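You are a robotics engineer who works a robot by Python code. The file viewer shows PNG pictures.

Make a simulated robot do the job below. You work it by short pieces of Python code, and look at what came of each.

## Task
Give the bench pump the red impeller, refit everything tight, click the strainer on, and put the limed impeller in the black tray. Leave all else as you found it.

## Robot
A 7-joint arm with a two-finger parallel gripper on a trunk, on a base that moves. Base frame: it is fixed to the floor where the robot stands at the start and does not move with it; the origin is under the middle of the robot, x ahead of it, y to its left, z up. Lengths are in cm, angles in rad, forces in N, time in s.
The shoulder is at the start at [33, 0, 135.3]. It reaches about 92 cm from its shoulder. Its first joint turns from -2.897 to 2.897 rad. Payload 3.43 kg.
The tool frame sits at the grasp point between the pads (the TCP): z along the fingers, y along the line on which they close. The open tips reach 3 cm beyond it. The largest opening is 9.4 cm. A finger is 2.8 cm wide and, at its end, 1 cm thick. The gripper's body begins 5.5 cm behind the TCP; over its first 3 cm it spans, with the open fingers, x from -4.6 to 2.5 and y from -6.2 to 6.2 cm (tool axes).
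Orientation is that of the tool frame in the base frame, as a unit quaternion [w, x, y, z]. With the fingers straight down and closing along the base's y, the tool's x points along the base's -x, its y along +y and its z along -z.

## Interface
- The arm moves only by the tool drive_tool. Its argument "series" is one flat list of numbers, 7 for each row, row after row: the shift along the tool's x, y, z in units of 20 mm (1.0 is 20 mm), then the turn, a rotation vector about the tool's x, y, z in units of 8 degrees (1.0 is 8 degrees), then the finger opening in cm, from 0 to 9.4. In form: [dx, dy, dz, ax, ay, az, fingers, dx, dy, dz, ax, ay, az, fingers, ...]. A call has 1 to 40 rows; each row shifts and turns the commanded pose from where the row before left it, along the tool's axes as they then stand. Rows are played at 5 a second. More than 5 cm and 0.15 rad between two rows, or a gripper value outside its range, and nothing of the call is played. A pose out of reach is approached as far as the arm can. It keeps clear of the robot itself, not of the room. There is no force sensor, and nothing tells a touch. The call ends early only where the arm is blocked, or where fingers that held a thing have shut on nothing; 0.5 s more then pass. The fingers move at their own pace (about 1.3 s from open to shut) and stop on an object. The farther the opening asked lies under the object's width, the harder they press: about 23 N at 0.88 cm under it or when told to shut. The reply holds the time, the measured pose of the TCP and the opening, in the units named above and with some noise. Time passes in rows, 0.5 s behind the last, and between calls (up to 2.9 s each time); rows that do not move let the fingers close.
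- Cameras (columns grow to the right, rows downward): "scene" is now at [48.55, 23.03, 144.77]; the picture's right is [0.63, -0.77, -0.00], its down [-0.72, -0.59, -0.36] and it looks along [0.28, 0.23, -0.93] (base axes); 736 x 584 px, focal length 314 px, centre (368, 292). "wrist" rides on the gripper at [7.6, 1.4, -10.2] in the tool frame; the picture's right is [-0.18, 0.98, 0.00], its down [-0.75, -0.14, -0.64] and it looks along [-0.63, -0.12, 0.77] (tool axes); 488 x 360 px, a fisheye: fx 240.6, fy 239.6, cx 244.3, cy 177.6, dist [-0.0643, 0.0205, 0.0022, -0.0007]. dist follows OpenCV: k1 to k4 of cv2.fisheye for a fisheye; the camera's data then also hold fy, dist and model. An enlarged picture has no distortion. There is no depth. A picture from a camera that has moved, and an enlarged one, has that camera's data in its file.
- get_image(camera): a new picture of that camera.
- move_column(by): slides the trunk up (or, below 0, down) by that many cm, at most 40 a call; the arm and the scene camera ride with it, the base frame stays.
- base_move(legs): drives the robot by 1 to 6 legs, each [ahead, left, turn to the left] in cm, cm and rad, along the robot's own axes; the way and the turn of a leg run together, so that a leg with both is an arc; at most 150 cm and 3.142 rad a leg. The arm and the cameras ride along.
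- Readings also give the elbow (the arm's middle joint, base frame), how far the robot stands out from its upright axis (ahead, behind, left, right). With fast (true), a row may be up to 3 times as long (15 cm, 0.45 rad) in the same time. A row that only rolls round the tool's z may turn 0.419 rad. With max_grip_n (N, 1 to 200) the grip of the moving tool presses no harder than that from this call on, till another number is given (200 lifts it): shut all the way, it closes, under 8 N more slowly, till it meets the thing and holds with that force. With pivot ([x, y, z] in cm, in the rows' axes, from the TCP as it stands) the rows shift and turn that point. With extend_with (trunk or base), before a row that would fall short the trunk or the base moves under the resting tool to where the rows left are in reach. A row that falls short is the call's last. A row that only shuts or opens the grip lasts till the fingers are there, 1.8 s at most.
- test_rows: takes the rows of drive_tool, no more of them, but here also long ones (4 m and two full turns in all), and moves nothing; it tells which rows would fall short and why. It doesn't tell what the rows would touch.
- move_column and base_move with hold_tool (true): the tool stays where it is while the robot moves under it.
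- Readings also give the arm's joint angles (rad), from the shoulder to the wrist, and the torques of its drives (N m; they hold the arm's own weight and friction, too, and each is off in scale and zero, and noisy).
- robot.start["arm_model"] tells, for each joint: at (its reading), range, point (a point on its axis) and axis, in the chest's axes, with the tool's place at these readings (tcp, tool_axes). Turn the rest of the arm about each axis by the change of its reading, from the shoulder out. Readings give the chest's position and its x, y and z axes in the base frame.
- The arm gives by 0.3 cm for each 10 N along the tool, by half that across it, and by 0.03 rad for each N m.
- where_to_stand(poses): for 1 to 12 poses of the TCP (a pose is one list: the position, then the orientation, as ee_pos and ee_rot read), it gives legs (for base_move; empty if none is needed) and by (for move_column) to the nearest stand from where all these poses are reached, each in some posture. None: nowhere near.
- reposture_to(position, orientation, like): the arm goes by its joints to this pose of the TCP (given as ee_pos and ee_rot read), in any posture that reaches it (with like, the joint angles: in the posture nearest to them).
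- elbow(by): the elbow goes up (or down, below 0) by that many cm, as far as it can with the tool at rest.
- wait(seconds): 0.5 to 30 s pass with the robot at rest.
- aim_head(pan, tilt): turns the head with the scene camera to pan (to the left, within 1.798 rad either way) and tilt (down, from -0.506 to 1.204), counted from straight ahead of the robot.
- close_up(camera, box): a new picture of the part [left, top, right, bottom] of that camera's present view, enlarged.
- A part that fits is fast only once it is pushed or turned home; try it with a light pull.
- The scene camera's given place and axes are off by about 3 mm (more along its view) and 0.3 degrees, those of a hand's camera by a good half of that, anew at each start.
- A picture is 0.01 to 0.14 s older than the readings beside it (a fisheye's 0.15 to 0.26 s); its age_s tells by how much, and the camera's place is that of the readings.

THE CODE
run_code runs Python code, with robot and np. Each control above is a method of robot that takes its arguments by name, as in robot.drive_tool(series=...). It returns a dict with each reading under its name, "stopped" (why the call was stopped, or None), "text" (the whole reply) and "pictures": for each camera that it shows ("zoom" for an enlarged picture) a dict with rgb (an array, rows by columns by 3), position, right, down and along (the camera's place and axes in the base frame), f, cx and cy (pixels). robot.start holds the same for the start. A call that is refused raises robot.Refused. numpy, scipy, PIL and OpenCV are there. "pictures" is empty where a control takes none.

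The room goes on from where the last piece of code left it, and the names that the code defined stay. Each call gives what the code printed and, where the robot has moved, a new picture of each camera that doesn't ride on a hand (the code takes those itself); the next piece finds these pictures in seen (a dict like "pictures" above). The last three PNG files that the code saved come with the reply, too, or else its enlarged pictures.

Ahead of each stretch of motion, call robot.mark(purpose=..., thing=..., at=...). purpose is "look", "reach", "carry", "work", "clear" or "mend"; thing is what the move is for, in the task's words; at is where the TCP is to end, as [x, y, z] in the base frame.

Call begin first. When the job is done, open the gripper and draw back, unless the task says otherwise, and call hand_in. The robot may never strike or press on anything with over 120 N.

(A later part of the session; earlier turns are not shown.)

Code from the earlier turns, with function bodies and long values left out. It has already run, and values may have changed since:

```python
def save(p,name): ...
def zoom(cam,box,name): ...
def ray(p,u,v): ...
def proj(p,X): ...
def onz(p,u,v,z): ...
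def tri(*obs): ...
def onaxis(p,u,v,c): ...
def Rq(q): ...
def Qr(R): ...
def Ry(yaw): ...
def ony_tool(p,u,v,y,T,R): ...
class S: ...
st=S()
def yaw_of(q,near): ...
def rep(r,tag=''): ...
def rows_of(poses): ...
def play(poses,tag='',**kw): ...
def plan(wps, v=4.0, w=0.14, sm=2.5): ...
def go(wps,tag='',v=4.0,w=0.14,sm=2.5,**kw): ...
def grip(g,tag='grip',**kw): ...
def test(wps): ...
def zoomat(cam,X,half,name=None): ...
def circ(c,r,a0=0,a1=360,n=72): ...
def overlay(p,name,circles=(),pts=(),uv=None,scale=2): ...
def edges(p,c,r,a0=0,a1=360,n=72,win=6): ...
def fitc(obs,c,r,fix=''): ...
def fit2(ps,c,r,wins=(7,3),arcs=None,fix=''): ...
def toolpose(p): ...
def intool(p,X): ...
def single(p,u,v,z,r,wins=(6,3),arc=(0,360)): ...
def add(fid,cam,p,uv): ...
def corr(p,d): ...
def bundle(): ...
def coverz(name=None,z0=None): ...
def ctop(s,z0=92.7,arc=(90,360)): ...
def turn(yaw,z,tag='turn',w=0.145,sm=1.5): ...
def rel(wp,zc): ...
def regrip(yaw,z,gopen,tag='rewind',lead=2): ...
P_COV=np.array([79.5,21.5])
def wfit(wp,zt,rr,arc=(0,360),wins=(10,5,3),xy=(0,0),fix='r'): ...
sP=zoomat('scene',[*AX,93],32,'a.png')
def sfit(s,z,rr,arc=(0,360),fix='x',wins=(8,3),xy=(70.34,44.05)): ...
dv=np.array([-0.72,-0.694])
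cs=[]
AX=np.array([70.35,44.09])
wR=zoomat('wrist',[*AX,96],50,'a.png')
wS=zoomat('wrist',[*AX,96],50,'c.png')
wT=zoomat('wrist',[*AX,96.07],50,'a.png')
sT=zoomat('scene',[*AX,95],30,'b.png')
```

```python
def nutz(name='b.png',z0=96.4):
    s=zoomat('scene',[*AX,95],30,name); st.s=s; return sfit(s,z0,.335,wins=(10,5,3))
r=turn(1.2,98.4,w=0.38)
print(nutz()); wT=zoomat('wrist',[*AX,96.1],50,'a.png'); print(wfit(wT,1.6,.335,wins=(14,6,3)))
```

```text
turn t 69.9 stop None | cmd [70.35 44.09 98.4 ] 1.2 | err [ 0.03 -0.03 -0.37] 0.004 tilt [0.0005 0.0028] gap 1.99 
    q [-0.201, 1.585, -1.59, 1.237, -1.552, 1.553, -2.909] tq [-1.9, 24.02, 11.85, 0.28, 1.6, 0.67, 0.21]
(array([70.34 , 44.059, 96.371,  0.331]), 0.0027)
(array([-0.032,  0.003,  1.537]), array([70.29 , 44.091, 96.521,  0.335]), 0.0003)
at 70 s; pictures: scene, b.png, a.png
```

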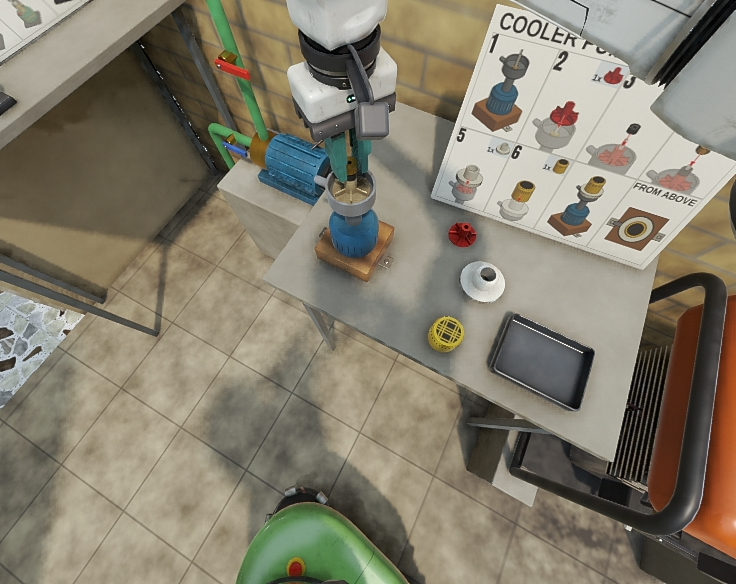

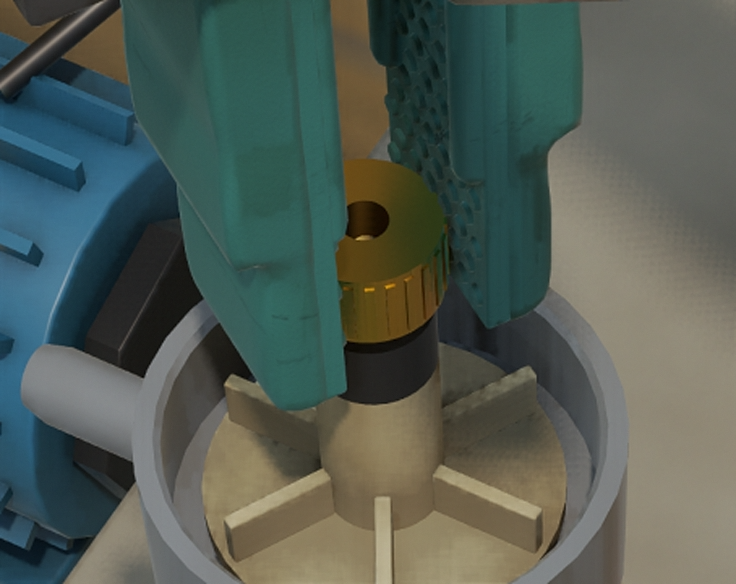

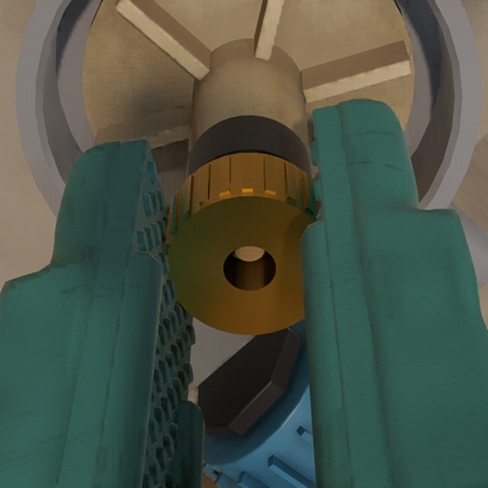

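```python
def regrip(yaw,z,gopen,tag='rewind',close=0):
    p=np.r_[st.p[:2],z]
    poses=[(st.p.copy(),st.yaw,gopen)]
    sv=st.g; st.g=gopen
    poses+=plan([(p,yaw,gopen)],w=0.41,sm=1.5); st.g=sv
    return play(poses,tag)
robot.mark(purpose='work',thing='nut',at=[*AX,98.55])
r=regrip(-4.62,98.3,3.3)
r=grip(0)
r=turn(1.2,98.55,w=0.4)
print(nutz(z0=96.47),'thread',96.275+0.1*11.62/6.283); wT=zoomat('wrist',[*AX,96.2],50,'a.png'); print(wfit(wT,1.6,.335,wins=(14,6,3)))
```

```text
rewind t 74.1 stop None | cmd [70.35 44.09 98.3 ] -4.62 | err [-0.02  0.04 -0.05] -0.005 tilt [0.0014 0.0015] gap 3.3 
    q [-0.202, 1.576, -1.58, 1.236, -1.564, 1.562, 2.922] tq [-2.04, 21.41, 9.6, -0.27, 0.84, 0.17, 0.18]
grip t 74.8 stop None | cmd [70.35 44.09 98.3 ] -4.62 | err [-0.11 -0.04 -0.02] 0.004 tilt [-0.0001  0.0028] gap 1.97 
    q [-0.202, 1.578, -1.578, 1.236, -1.564, 1.562, 2.913] tq [-1.82, 20.02, 9.03, 0.77, 1.04, 0.63, 0.22]
turn t 78.6 stop None | cmd [70.35 44.09 98.55] 1.2 | err [ 0.13  0.01 -0.26] 0.001 tilt [-0.0023  0.0033] gap 1.97 
    q [-0.202, 1.567, -1.566, 1.232, -1.573, 1.573, -2.908] tq [-0.99, 23.26, 10.56, 0.83, 1.25, 0.79, 0.2]
(array([70.34 , 44.055, 96.453,  0.335]), 0.001) thread 96.45994349832883
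(array([0.019, 0.003, 1.672]), array([70.349, 44.238, 96.63 ,  0.335]), 0.0009)
at 79 s; pictures: scene, b.png, a.png
```

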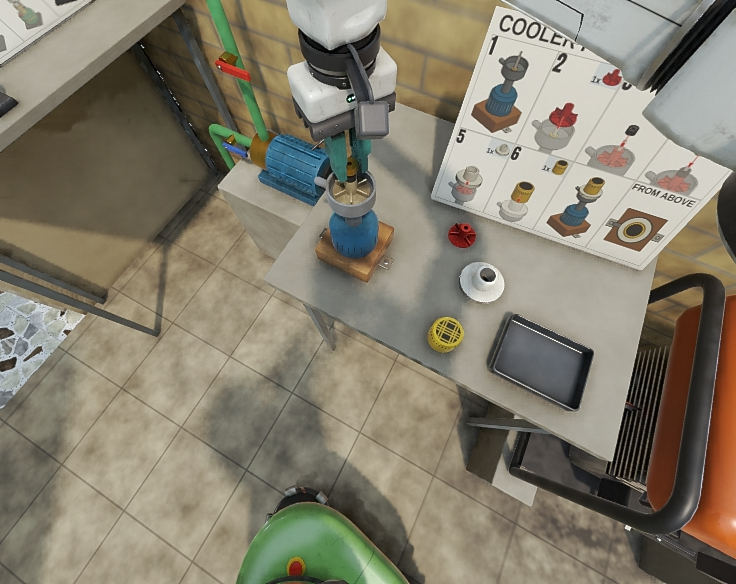

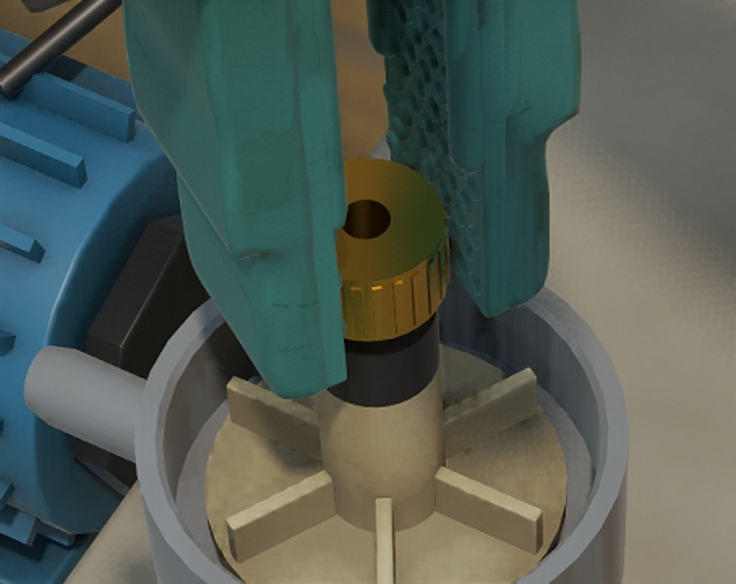

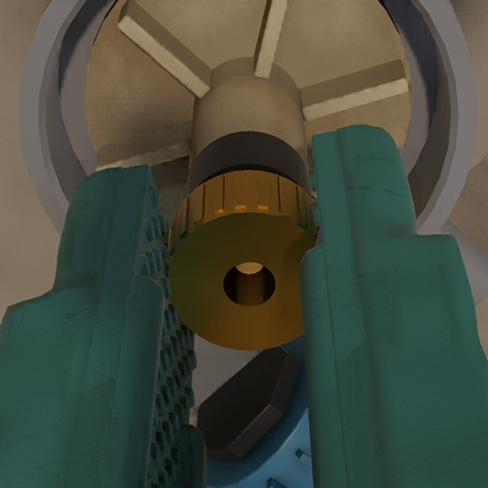

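```python
robot.mark(purpose='work',thing='nut',at=[*AX,98.68])
r=regrip(-4.62,98.43,3.3)
r=grip(0)
r=turn(-2.37,98.68,w=0.4)
print(nutz(z0=96.55),'thread',96.275+0.1*13.87/6.283); wT=zoomat('wrist',[*AX,96.3],50,'a.png'); print(wfit(wT,1.6,.335,wins=(14,6,3)))
```

```text
rewind t 82.9 stop None | cmd [70.35 44.09 98.43] -4.62 | err [-0.12 -0.08 -0.01] -0.006 tilt [0. 0.] gap 3.25 
    q [-0.202, 1.576, -1.574, 1.236, -1.564, 1.569, 2.922] tq [-1.69, 21.51, 9.67, 0.18, 0.83, 0.23, 0.19]
grip t 83.8 stop None | cmd [70.35 44.09 98.43] -4.62 | err [ 0.    0.03 -0.19] 0.001 tilt [-0.0015  0.0013] gap 1.94 
    q [-0.202, 1.576, -1.574, 1.232, -1.564, 1.569, 2.913] tq [-2.08, 20.99, 9.64, 0.07, 1.03, 0.34, 0.18]
turn t 85.8 stop None | cmd [70.35 44.09 98.68] -2.37 | err [ 0.07  0.07 -0.41] 0.004 tilt [-0.0008  0.0019] gap 1.94 
    q [-0.204, 1.585, -1.587, 1.23, -1.553, 1.559, 0.66] tq [-1.84, 23.64, 10.89, 0.63, 1.57, 0.91, 0.22]
(array([70.34 , 44.051, 96.489,  0.333]), 0.0012) thread 96.49575441667993
(array([-0.091, -0.004,  1.716]), array([70.382, 44.048, 96.648,  0.335]), 0.0008)
at 86 s; pictures: scene, b.png, a.png
```

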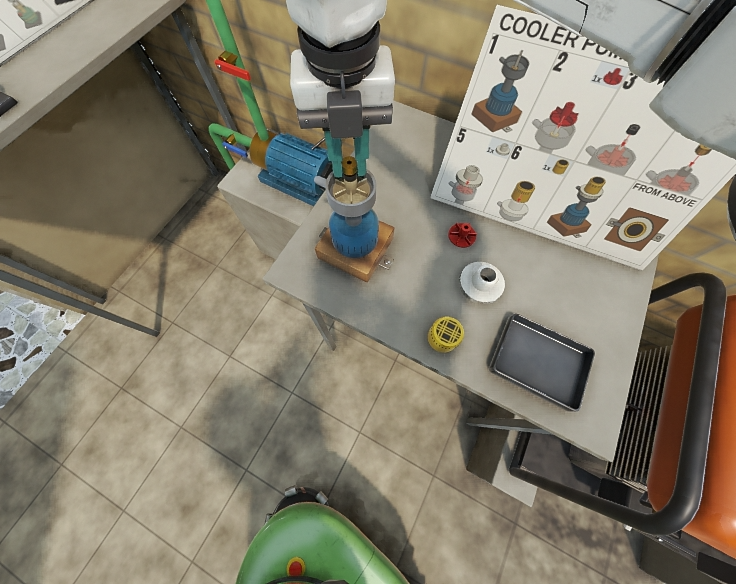

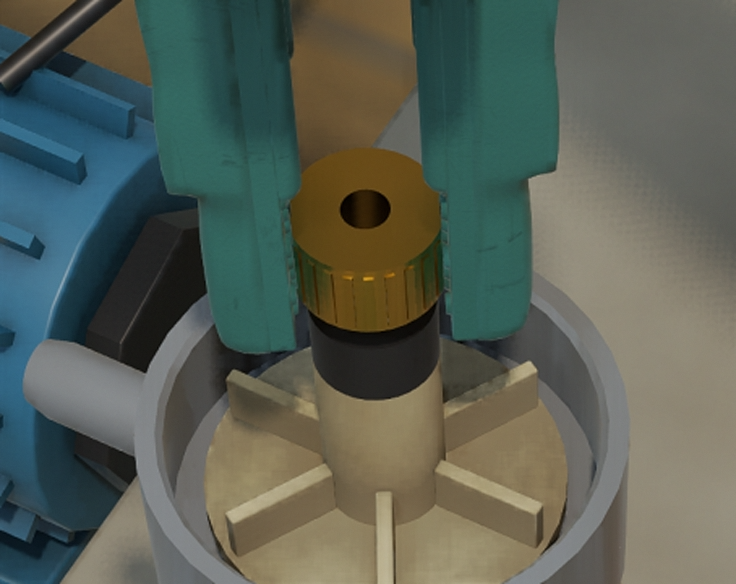

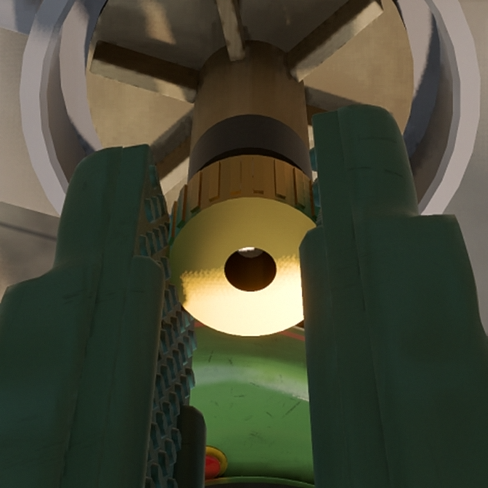

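```python
r=turn(1.2,98.73,w=0.4)
print(nutz(z0=96.6),'thread',96.275+0.1*17.44/6.283); wT=zoomat('wrist',[*AX,96.4],50,'a.png'); print(wfit(wT,1.7,.335,wins=(14,6,3)))
```

```text
turn t 88.3 stop None | cmd [70.35 44.09 98.73] 1.2 | err [ 0.08  0.02 -0.35] 0.001 tilt [0.0017 0.0011] gap 1.94 
    q [-0.202, 1.567, -1.564, 1.234, -1.576, 1.576, -2.906] tq [-1.15, 24.37, 12.82, -0.01, 1.1, 0.0, 0.22]
(array([70.34 , 44.064, 96.557,  0.332]), 0.0021) thread 96.55257440713035
(array([-0.055,  0.005,  1.669]), array([70.25 , 44.19 , 96.729,  0.335]), 0.0009)
at 88 s; pictures: scene, b.png, a.png
```

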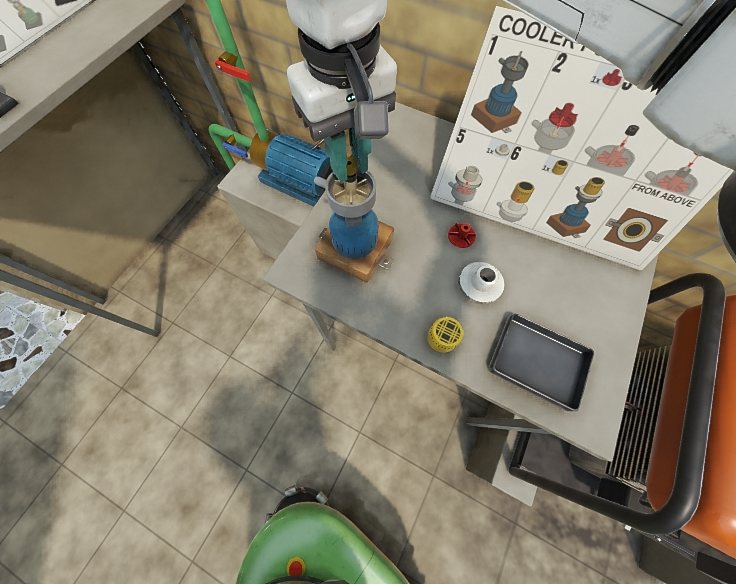

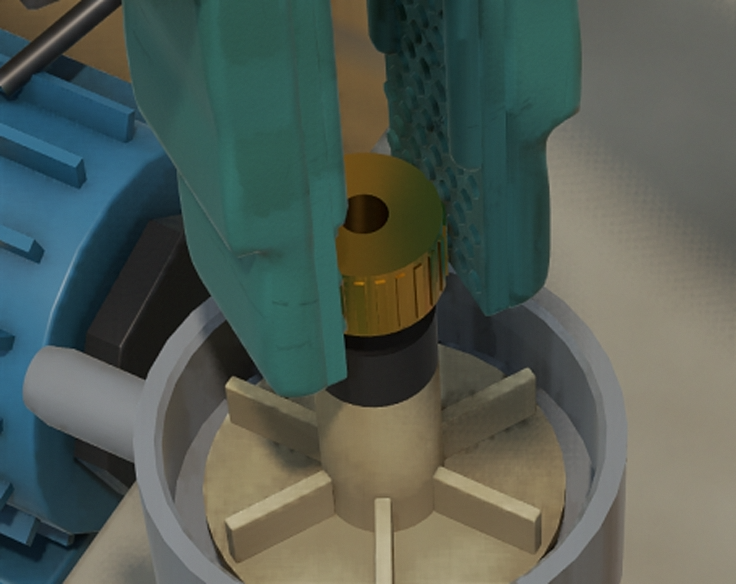

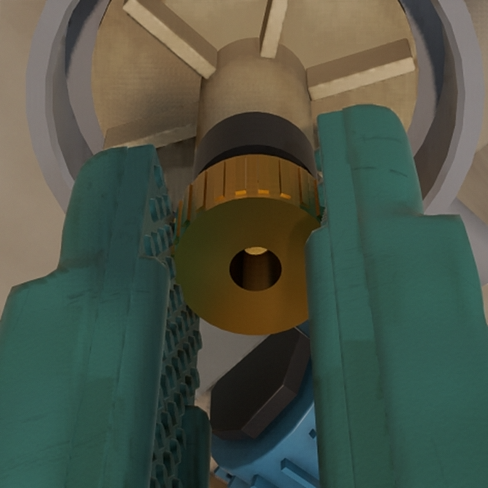

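```python
robot.mark(purpose='work',thing='nut',at=[*AX,98.8])
r=regrip(-4.62,98.55,3.3)
r=grip(0)
r=turn(-2.37,98.8,w=0.4)
print(nutz(z0=96.68),'thread',96.275+0.1*19.69/6.283); wT=zoomat('wrist',[*AX,96.45],50,'a.png'); print(wfit(wT,1.7,.335,wins=(14,6,3)))
```

```text
rewind t 92.6 stop None | cmd [70.35 44.09 98.55] -4.62 | err [-0.2   0.14  0.05] -0.003 tilt [0. 0.] gap 3.37 
    q [-0.202, 1.581, -1.574, 1.236, -1.56, 1.571, 2.923] tq [-2.39, 20.91, 9.49, -0.23, 0.79, 0.21, 0.18]
grip t 93.3 stop None | cmd [70.35 44.09 98.55] -4.62 | err [ 0.09  0.04 -0.02] -0.003 tilt [ 0.0015 -0.0013] gap 1.97 
    q [-0.204, 1.58, -1.574, 1.232, -1.562, 1.569, 2.92] tq [-2.09, 21.12, 9.75, 0.68, 1.09, 0.39, 0.21]
turn t 95.3 stop None | cmd [70.35 44.09 98.8 ] -2.37 | err [ 0.09  0.06 -0.23] -0.0 tilt [0.0037 0.0015] gap 1.96 
    q [-0.202, 1.573, -1.564, 1.236, -1.573, 1.574, 0.667] tq [-1.07, 22.89, 10.47, 0.85, 1.21, 0.79, 0.19]
(array([70.34 , 44.067, 96.571,  0.333]), 0.0014) thread 96.58838532548147
(array([-0.032, -0.004,  1.905]), array([70.376, 44.242, 96.622,  0.335]), 0.0008)
at 95 s; pictures: scene, b.png, a.png
```

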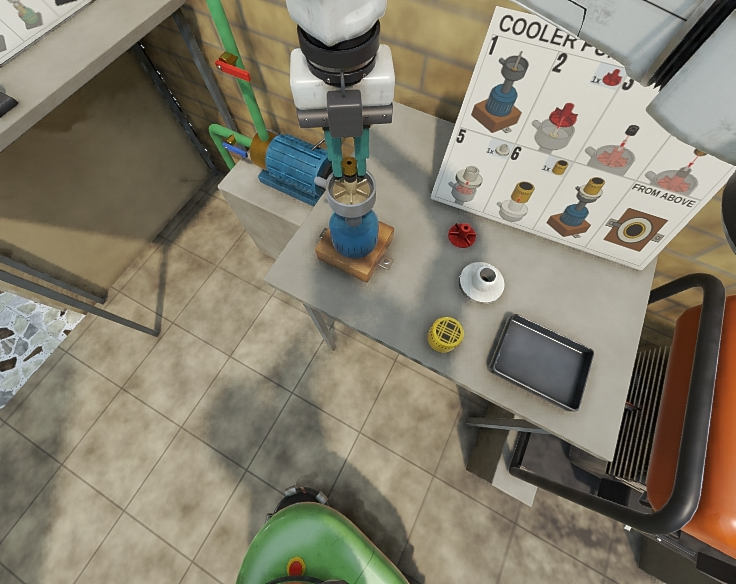

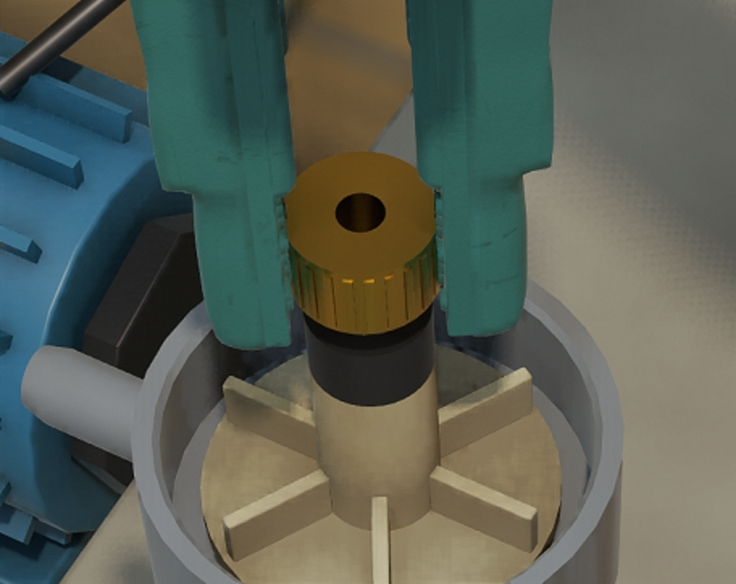

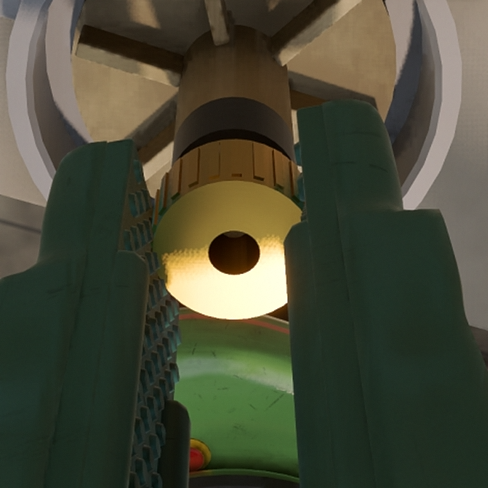

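```python
r=turn(1.2,98.9,w=0.4)
print(nutz(z0=96.72),'thread',96.275+0.1*23.26/6.283); wT=zoomat('wrist',[*AX,96.5],50,'a.png'); print(wfit(wT,1.8,.335,wins=(14,6,3)))
```

```text
turn t 97.8 stop None | cmd [70.35 44.09 98.9 ] 1.2 | err [ 0.13  0.07 -0.36] 0.001 tilt [-0.0017  0.0061] gap 1.96 
    q [-0.201, 1.574, -1.564, 1.237, -1.569, 1.573, -2.906] tq [-0.45, 22.84, 10.22, 0.71, 1.15, 1.04, 0.21]
(array([70.34 , 44.049, 96.646,  0.332]), 0.0023) thread 96.64520531593189
(array([1.000e-03, 6.000e-03, 1.847e+00]), array([70.297, 44.142, 96.691,  0.335]), 0.0012)
at 98 s; pictures: scene, b.png, a.png
```

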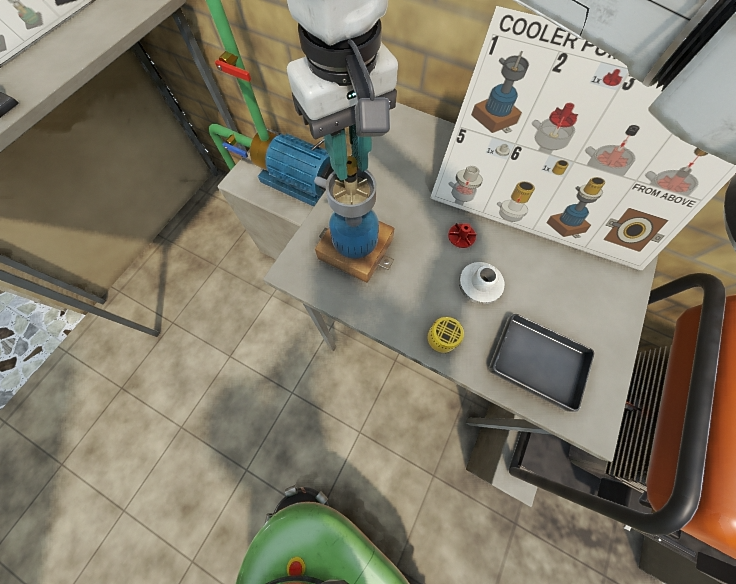

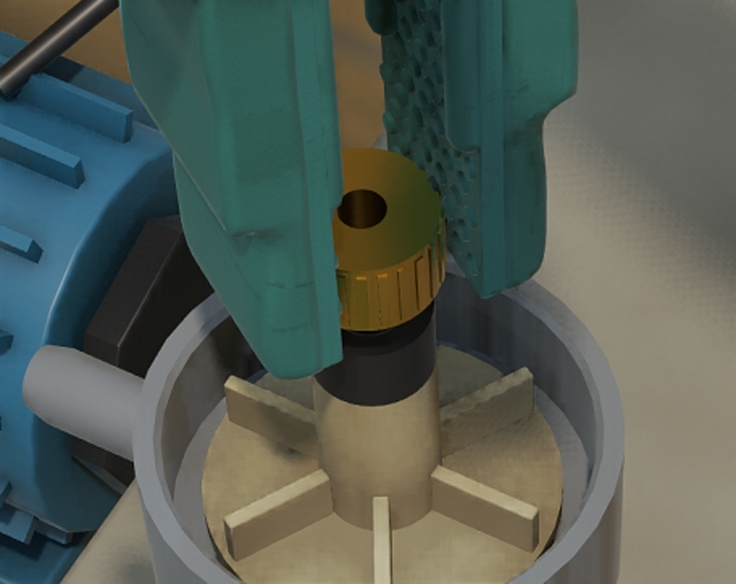

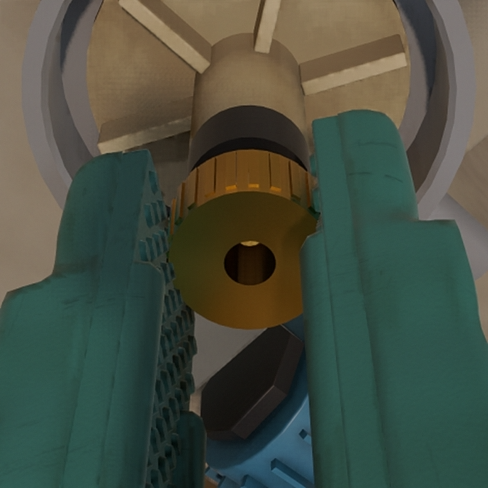

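```python
robot.mark(purpose='work',thing='nut',at=[*AX,98.85])
r=regrip(-4.62,98.55,3.3)
r=grip(0)
r=turn(-2.37,98.85,w=0.4)
print(nutz(z0=96.78),'thread',96.275+0.1*25.51/6.283); wT=zoomat('wrist',[*AX,96.6],50,'a.png'); print(wfit(wT,1.7,.335,wins=(14,6,3)))
```

```text
rewind t 102.0 stop None | cmd [70.35 44.09 98.55] -4.62 | err [-0.06  0.08 -0.01] -0.003 tilt [ 0.0043 -0.0012] gap 3.26 
    q [-0.204, 1.578, -1.573, 1.236, -1.567, 1.573, 2.92] tq [-1.93, 21.24, 9.43, 0.0, 0.8, 0.19, 0.22]
grip t 102.9 stop None | cmd [70.35 44.09 98.55] -4.62 | err [ 0.03 -0.04 -0.04] -0.003 tilt [ 0.0043 -0.0012] gap 1.97 
    q [-0.202, 1.578, -1.573, 1.237, -1.569, 1.571, 2.922] tq [-2.6, 21.19, 9.77, 0.89, 1.33, 0.44, 0.28]
turn t 105.0 stop None | cmd [70.35 44.09 98.85] -2.37 | err [0.   0.16 0.  ] -0.009 tilt [0.0063 0.0004] gap 1.96 
    q [-0.204, 1.578, -1.567, 1.234, -1.571, 1.574, 0.674] tq [-1.75, 21.44, 9.55, 0.59, 1.26, 0.8, 0.21]
(array([70.34 , 44.054, 96.796,  0.333]), 0.0018) thread 96.68101623428299
(array([-0.059,  0.   ,  1.799]), array([70.228, 44.07 , 96.994,  0.335]), 0.0012)
at 105 s; pictures: scene, b.png, a.png
```

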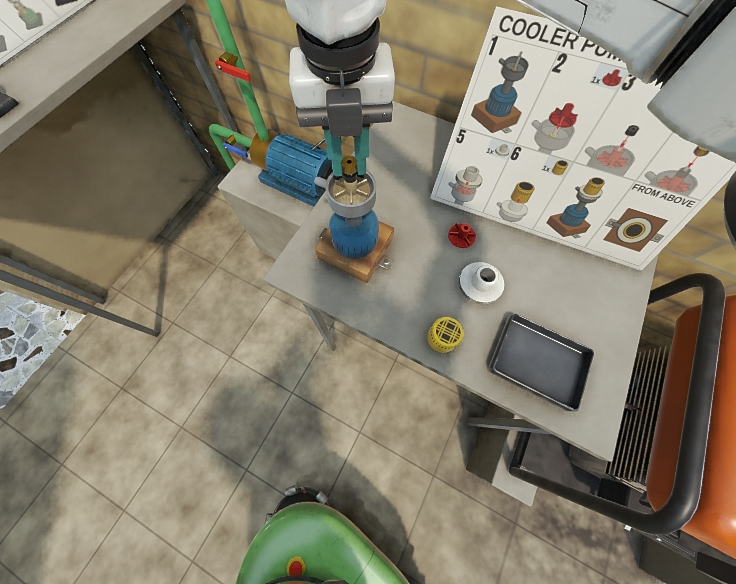

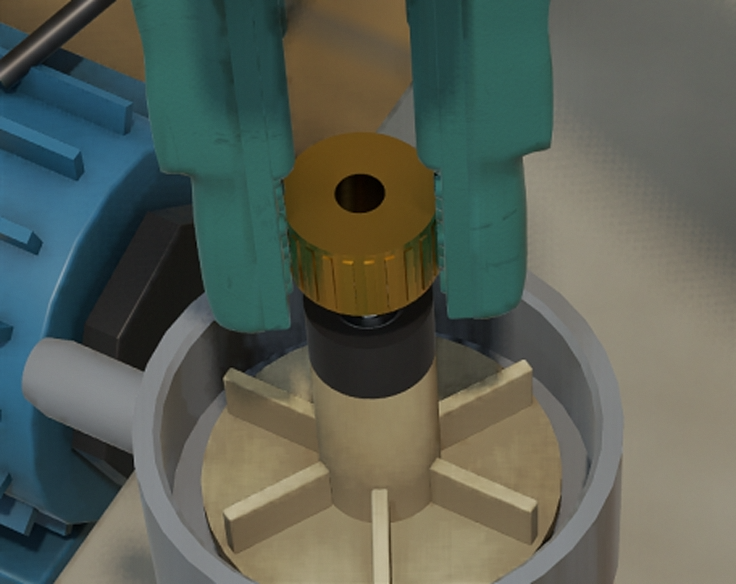

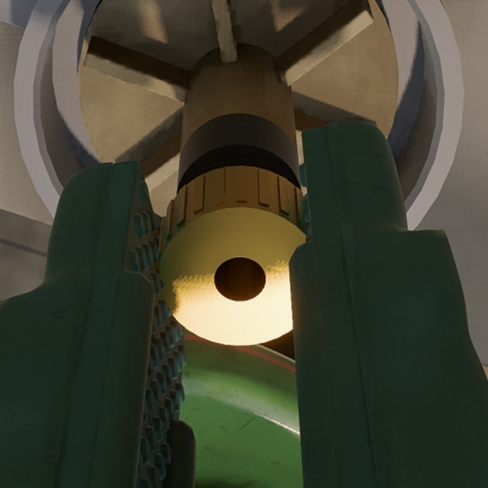

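```python
P_NUT=np.array([66.0,29.5]); P_SP=np.array([73.5,30.0])
robot.mark(purpose='carry',thing='nut',at=[*P_NUT,77.22])
r=go([([*AX,99.4],None,None,0.4),([*AX,101.2],None,None,1.2)],'lift',sm=1.5)
sU=zoomat('scene',[*AX,96.5],28,'b.png'); wU=zoomat('wrist',[*AX,97.5],50,'a.png'); print(wfit(wU,1.8,.335,wins=(14,6,3)))
```

```text
lift t 106.3 stop None | cmd [ 70.35  44.09 101.2 ] -2.37 | err [ 0.06  0.01 -0.02] -0.009 tilt [ 0.0026 -0.0011] gap 1.96 
    q [-0.204, 1.611, -1.546, 1.232, -1.545, 1.607, 0.674] tq [-2.18, 21.44, 9.65, -0.34, 0.88, 0.3, 0.17]
(array([-0.05 ,  0.003,  1.782]), array([70.387, 44.062, 99.334,  0.335]), 0.001)
at 106 s; pictures: scene, b.png, a.png
```

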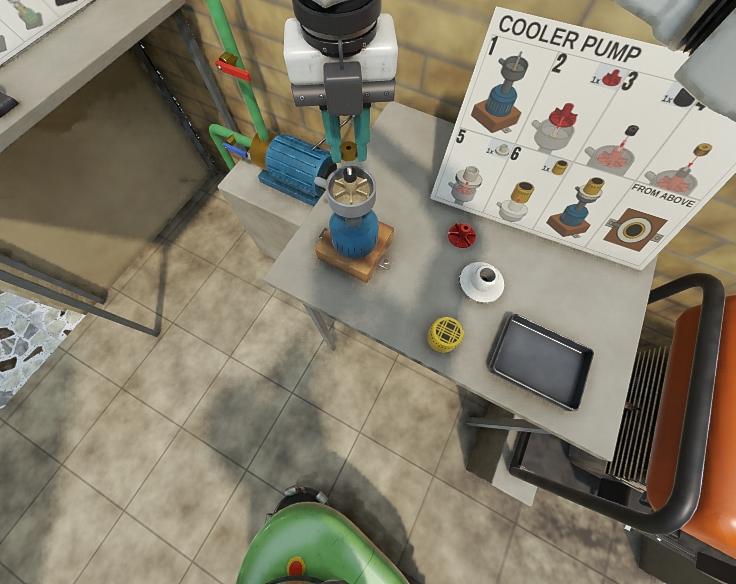

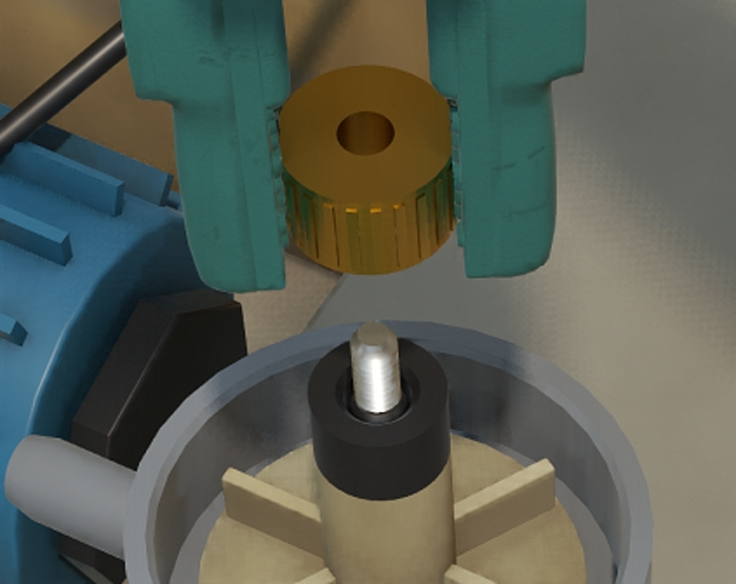

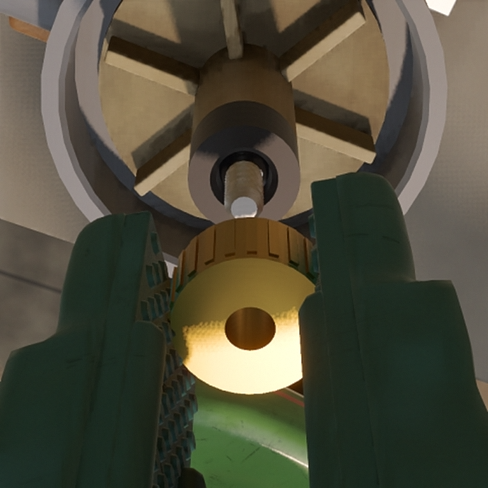

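```python
qw=single(wU,250,328,99.2,.335)[0]; qs=single(sU,366,133,99.2,.335)[0]
print('nut',tri((wU,*qw),(sU,*qs)),'tip',tri((wU,244,208),(sU,374,333)),onaxis(sU,374,333,[70.34,44.05]))
print('spacer top',sfit(sU,95.1,.9),wfit(wU,6.0,.9), toolpose(wU)[0])
r=go([([67,33.5,100.5],None,None),([*P_NUT,92],None,None),([*P_NUT,78.8],None,None,3.5),([*P_NUT,77.22],None,None,0.7)],'carry')
wV=zoomat('wrist',[*P_NUT,75.3],50,'a.png'); print(wfit(wV,1.8,.335,wins=(14,6,3)))
robot.mark(purpose='clear',thing='nut',at=[*P_NUT,82])
r=grip(3.4)
wV2=zoomat('wrist',[*P_NUT,75.3],50,'b.png'); print(wfit(wV2,1.8,.335,wins=(14,6,3)))
```

```text
nut (array([70.32, 43.97, 99.15]), [0.04, 0.04]) tip (array([70.36, 44.09, 95.85]), [0.03, 0.03]) (array([70.35, 44.04, 95.9 ]), 0.01255)
spacer top (array([70.34 , 44.032, 95.186,  0.895]), 0.0164) (array([ 0.16 , -0.039,  5.816]), array([70.52 , 44.234, 95.301,  0.9  ]), 0.0031) [ 70.4162948   44.09955645 101.11635236]
carry t 109.4 stop None | cmd [66.   29.5  77.22] -2.37 | err [-0.12  0.11  0.27] -0.0 tilt [-0.0011 -0.0026] gap 1.96 
    q [0.161, 1.276, -1.848, 1.632, -1.892, 1.326, 0.78] tq [-1.65, 13.83, 6.93, 1.26, 0.33, -0.2, 0.19]
(array([-0.033,  0.009,  1.751]), array([65.945, 29.488, 75.63 ,  0.335]), 0.0013)
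grip t 110.2 stop None | cmd [66.   29.5  77.22] -2.37 | err [-0.05  0.07 -0.05] 0.002 tilt [-0.0019 -0.0008] gap 3.45 
    q [0.159, 1.272, -1.852, 1.628, -1.894, 1.323, 0.778] tq [-1.59, 16.6, 9.29, 2.61, 0.77, 0.21, 0.25]
(array([-0.073,  0.028,  1.51 ]), array([65.925, 29.517, 75.593,  0.335]), 0.0012)
at 110 s; pictures: scene, a.png, b.png
```

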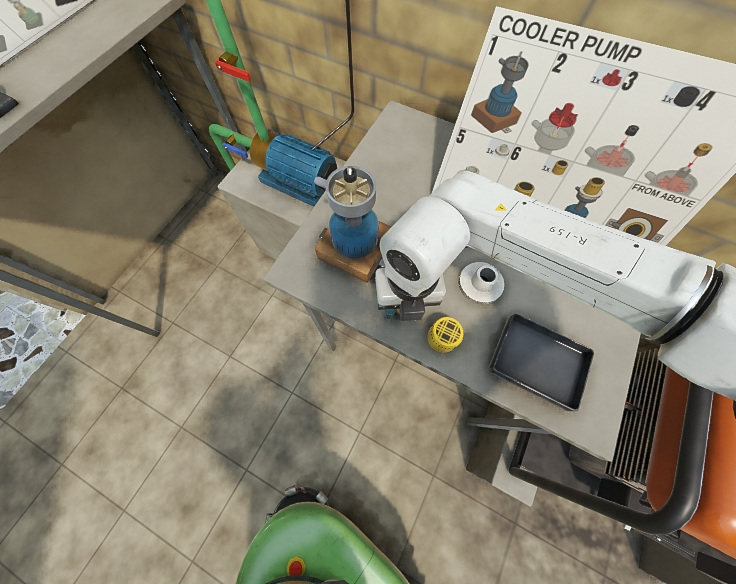

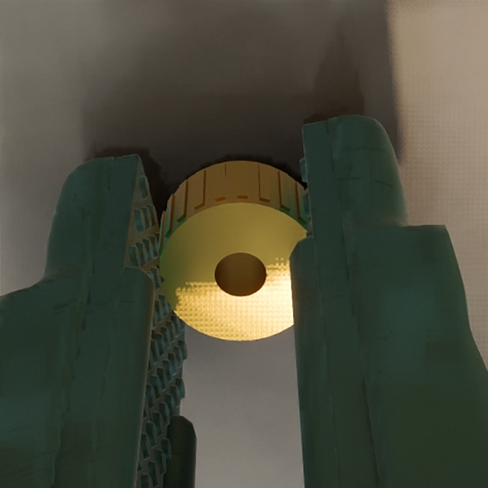

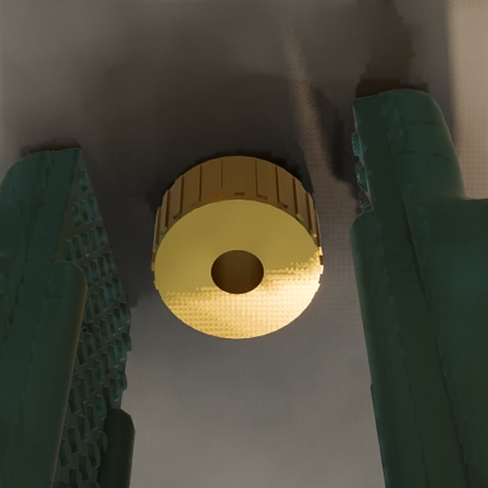

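```python
robot.mark(purpose='reach',thing='spacer',at=[*AX,97.1])
r=go([([*P_NUT,81],None,3.4,2.5),([*P_NUT,92],None,3.4),([67,33.5,100.5],None,3.4),([*AX,101.8],None,3.4),([*AX,100],None,3.4,1.5),([*AX,97.1],None,3.4,1.8)],'tosp')
wW=zoomat('wrist',[*AX,95],50,'a.png'); sW=zoomat('scene',[*AX,94.5],28,'b.png')
print(wfit(wW,1.8,.9,wins=(10,6,3)), sfit(sW,95.1,.9))
```

```text
tosp t 113.7 stop None | cmd [70.35 44.09 97.1 ] -2.37 | err [ 0.12 -0.01  0.05] 0.002 tilt [-0.0011 -0.0026] gap 3.45 
    q [-0.204, 1.546, -1.573, 1.229, -1.593, 1.562, 0.661] tq [-2.18, 21.3, 9.57, 0.1, 0.79, 0.19, 0.18]
(array([0.087, 0.002, 1.486]), array([70.497, 44.191, 95.652,  0.9  ]), 0.0146) (array([70.34 , 44.051, 94.959,  0.892]), 0.0161)
at 114 s; pictures: scene, a.png, b.png
```

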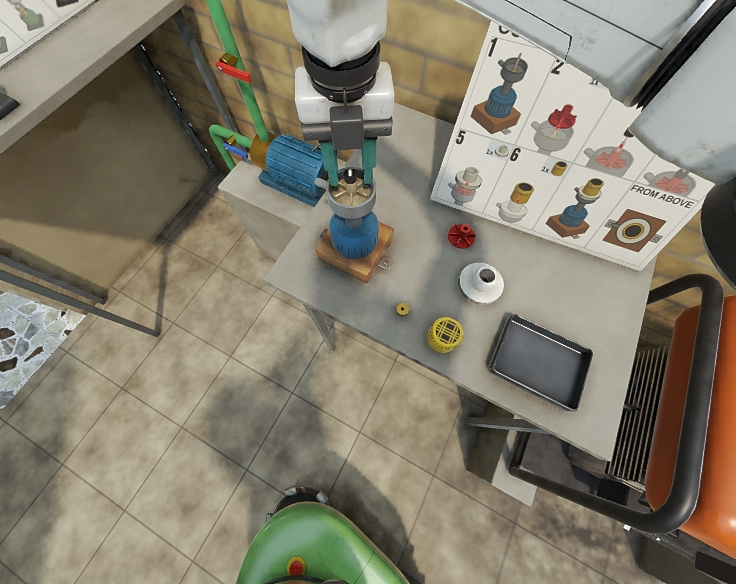

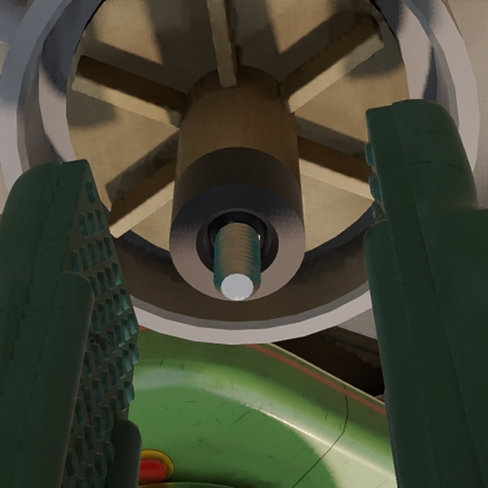

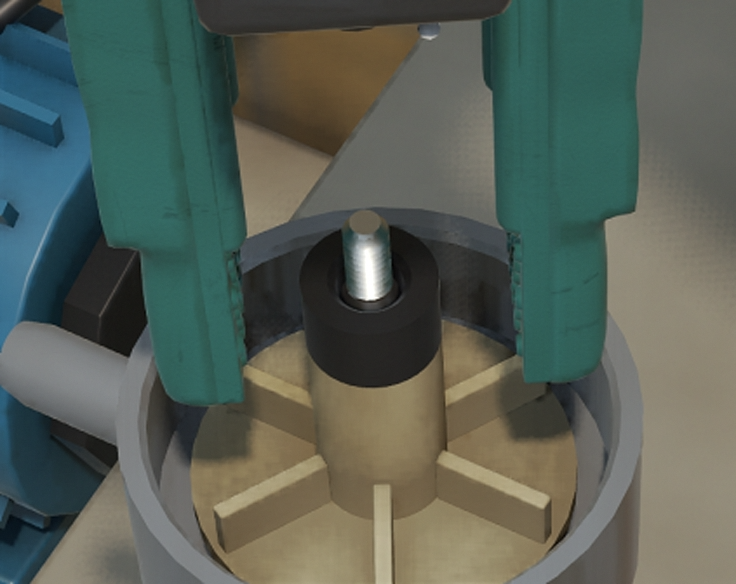

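```python
r=grip(0)
robot.mark(purpose='carry',thing='spacer',at=[*P_SP,77.55])
r=go([([*AX,99.4],None,None,0.7),([*AX,101.0],None,None,1.2)],'lift',sm=1.5)
wX=zoomat('wrist',[*AX,97.5],50,'a.png'); sX=zoomat('scene',[*AX,96.5],28,'b.png')
```

```text
grip t 114.6 stop None | cmd [70.35 44.09 97.1 ] -2.37 | err [-0.03  0.09  0.1 ] 0.002 tilt [-0.0011 -0.0026] gap 1.66 
    q [-0.202, 1.546, -1.573, 1.232, -1.593, 1.564, 0.663] tq [-1.13, 21.09, 9.68, -0.01, 0.63, 0.3, 0.21]
lift t 116.3 stop None | cmd [ 70.35  44.09 101.  ] -2.37 | err [-0.05  0.05  0.08] 0.002 tilt [-0.0003 -0.0045] gap 1.66 
    q [-0.208, 1.6, -1.541, 1.223, -1.553, 1.611, 0.66] tq [-1.96, 21.52, 9.51, 0.32, 0.79, 0.27, 0.27]
at 116 s; pictures: scene, a.png, b.png
```

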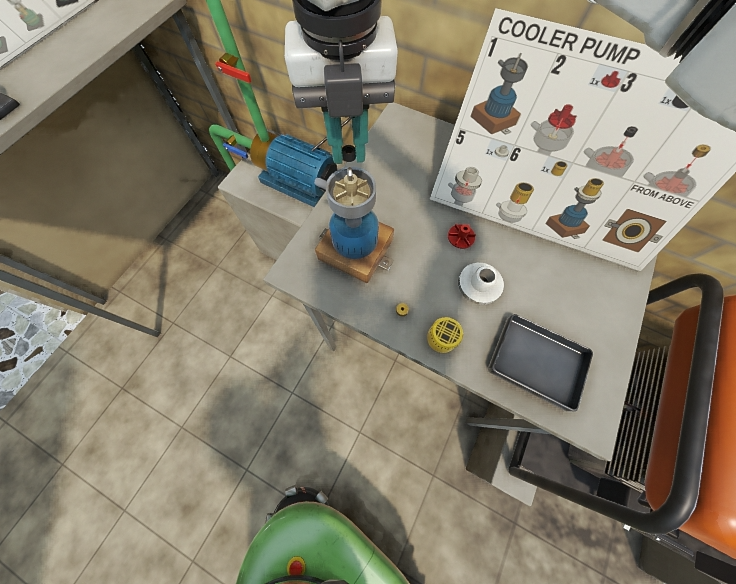

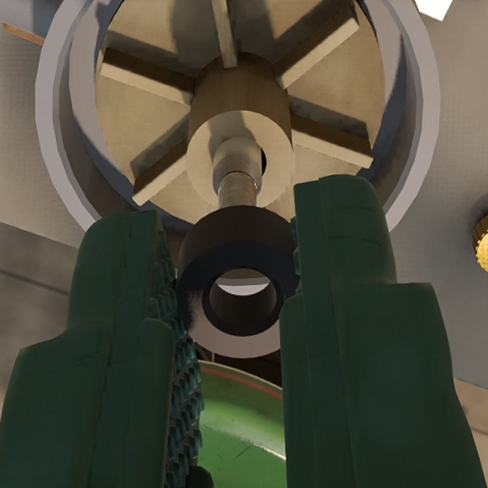

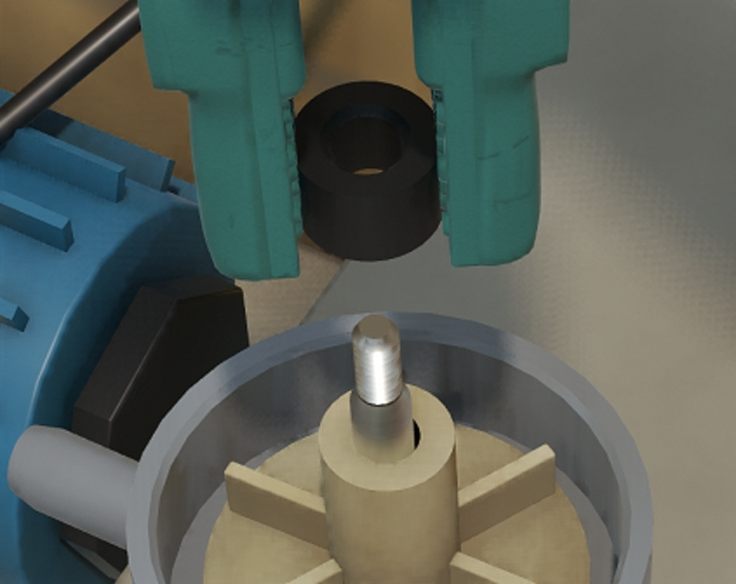

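```python
X,e=tri((wX,241,298),(sX,366,139)); print('spacer top',X,e,intool(wX,X),onaxis(sX,371,260,X[:2]+dv*.9))
robot.mark(purpose='carry',thing='spacer',at=[*P_SP,77.52])
r=go([([72.5,34,100.5],None,None),([*P_SP,92],None,None),([*P_SP,79.1],None,None,3.5),([*P_SP,77.52],None,None,0.7)],'carry')
wY=zoomat('wrist',[*P_SP,75.3],50,'a.png')
robot.mark(purpose='clear',thing='spacer',at=[*P_SP,82])
r=grip(3.2)
wY2=zoomat('wrist',[*P_SP,75.3],50,'b.png')
sY=zoomat('scene',[*AX,93.5],26,'c.png')
```

```text
spacer top [70.48 44.14 98.74] [0.04, 0.04] [0.079 0.018 2.346] (array([69.82, 43.52, 97.77]), 0.012)
carry t 119.4 stop None | cmd [73.5  30.   77.52] -2.37 | err [-0.02  0.16 -0.09] 0.002 tilt [-0.0003 -0.0045] gap 1.66 
    q [0.136, 1.283, -1.792, 1.395, -1.826, 1.312, 0.552] tq [-1.45, 18.42, 9.38, 2.13, 0.76, 0.15, 0.26]
grip t 120.4 stop None | cmd [73.5  30.   77.52] -2.37 | err [-0.08  0.04  0.06] 0.002 tilt [-0.0003 -0.0045] gap 3.23 
    q [0.136, 1.283, -1.792, 1.395, -1.826, 1.312, 0.552] tq [-1.93, 18.59, 9.27, 1.92, 0.8, 0.23, 0.22]
at 120 s; pictures: scene, a.png, b.png, c.png
```

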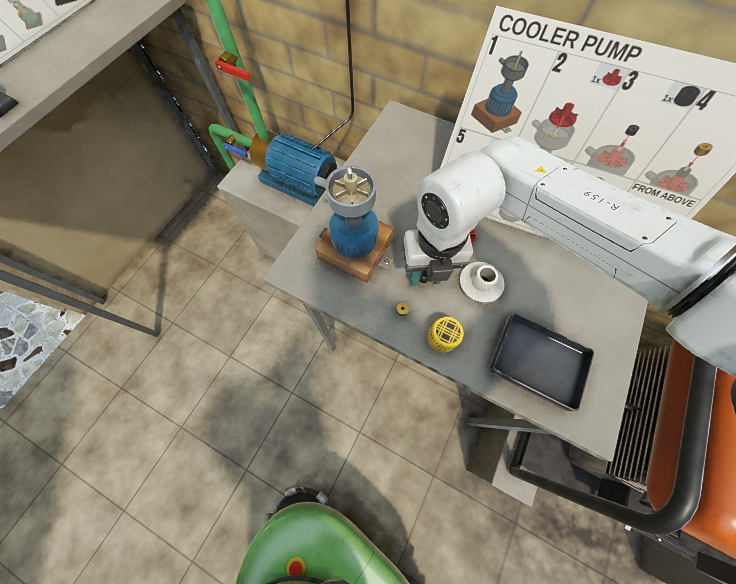

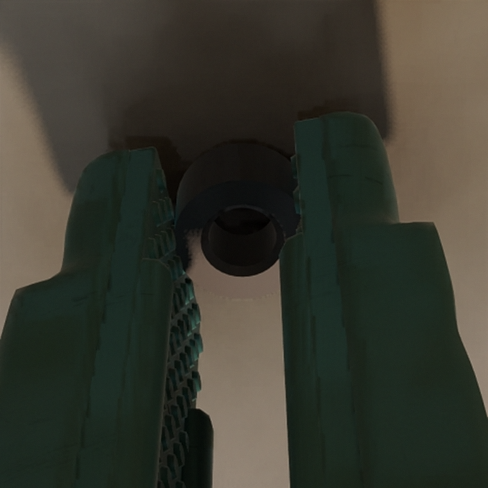

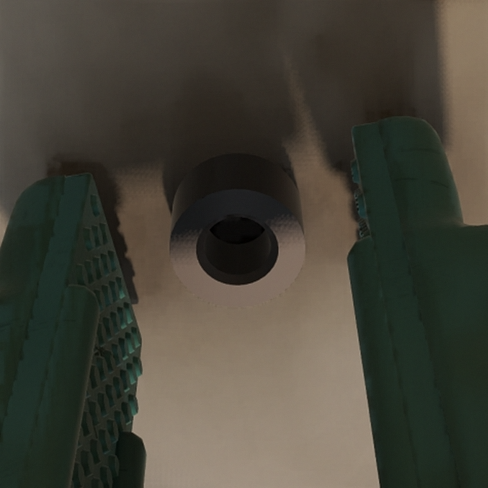

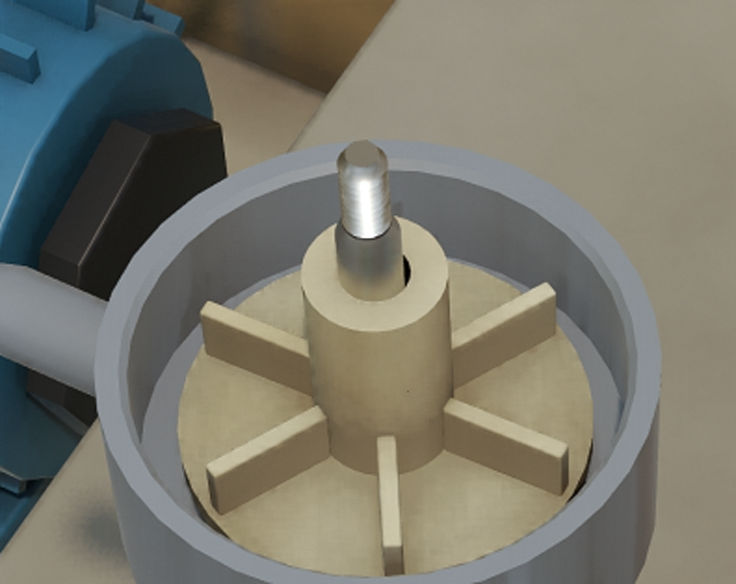

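```python
stray=zoom('scene',[478,305,608,418],'c.png')
robot.mark(purpose='reach',thing='limed impeller',at=[*AX,95.3])
r=go([([*P_SP,81],None,3.2,2.5),([*P_SP,92],None,3.2),([72.5,34,100.3],None,3.2),([*AX,101.3],None,3.2),([*AX,99.8],None,3.2,1.5),([*AX,95.3],None,3.2,1.8)],'toimp')
wZ=zoomat('wrist',[*AX,93.9],55); sZ=zoomat('scene',[*AX,93.5],28)
print(fit2([wZ,sZ],[70.37,44.02,93.9],.9,wins=(10,5,3)),toolpose(wZ)[0])
r=grip(0)
wZ2=zoomat('wrist',[*AX,93.9],55,'a.png'); sZ2=zoomat('scene',[*AX,93.5],28,'b.png')
```

```text
toimp t 124.1 stop None | cmd [70.35 44.09 95.3 ] -2.37 | err [-0.2   0.01 -0.  ] 0.002 tilt [-0.0003 -0.0045] gap 3.23 
    q [-0.206, 1.522, -1.595, 1.229, -1.607, 1.534, 0.663] tq [-1.16, 21.06, 9.53, 0.74, 0.77, 0.14, 0.26]
(array([70.349, 43.997, 93.934,  0.899]), 0.0044) [70.25405181 44.13920191 95.37939979]
grip t 124.8 stop None | cmd [70.35 44.09 95.3 ] -2.37 | err [-0.1   0.17 -0.19] 0.002 tilt [-0.0011 -0.0026] gap 1.62 
    q [-0.208, 1.522, -1.595, 1.225, -1.607, 1.534, 0.661] tq [-1.68, 21.44, 9.69, 0.43, 0.83, 0.23, 0.24]
at 125 s; pictures: scene, c.png, a.png, b.png
```

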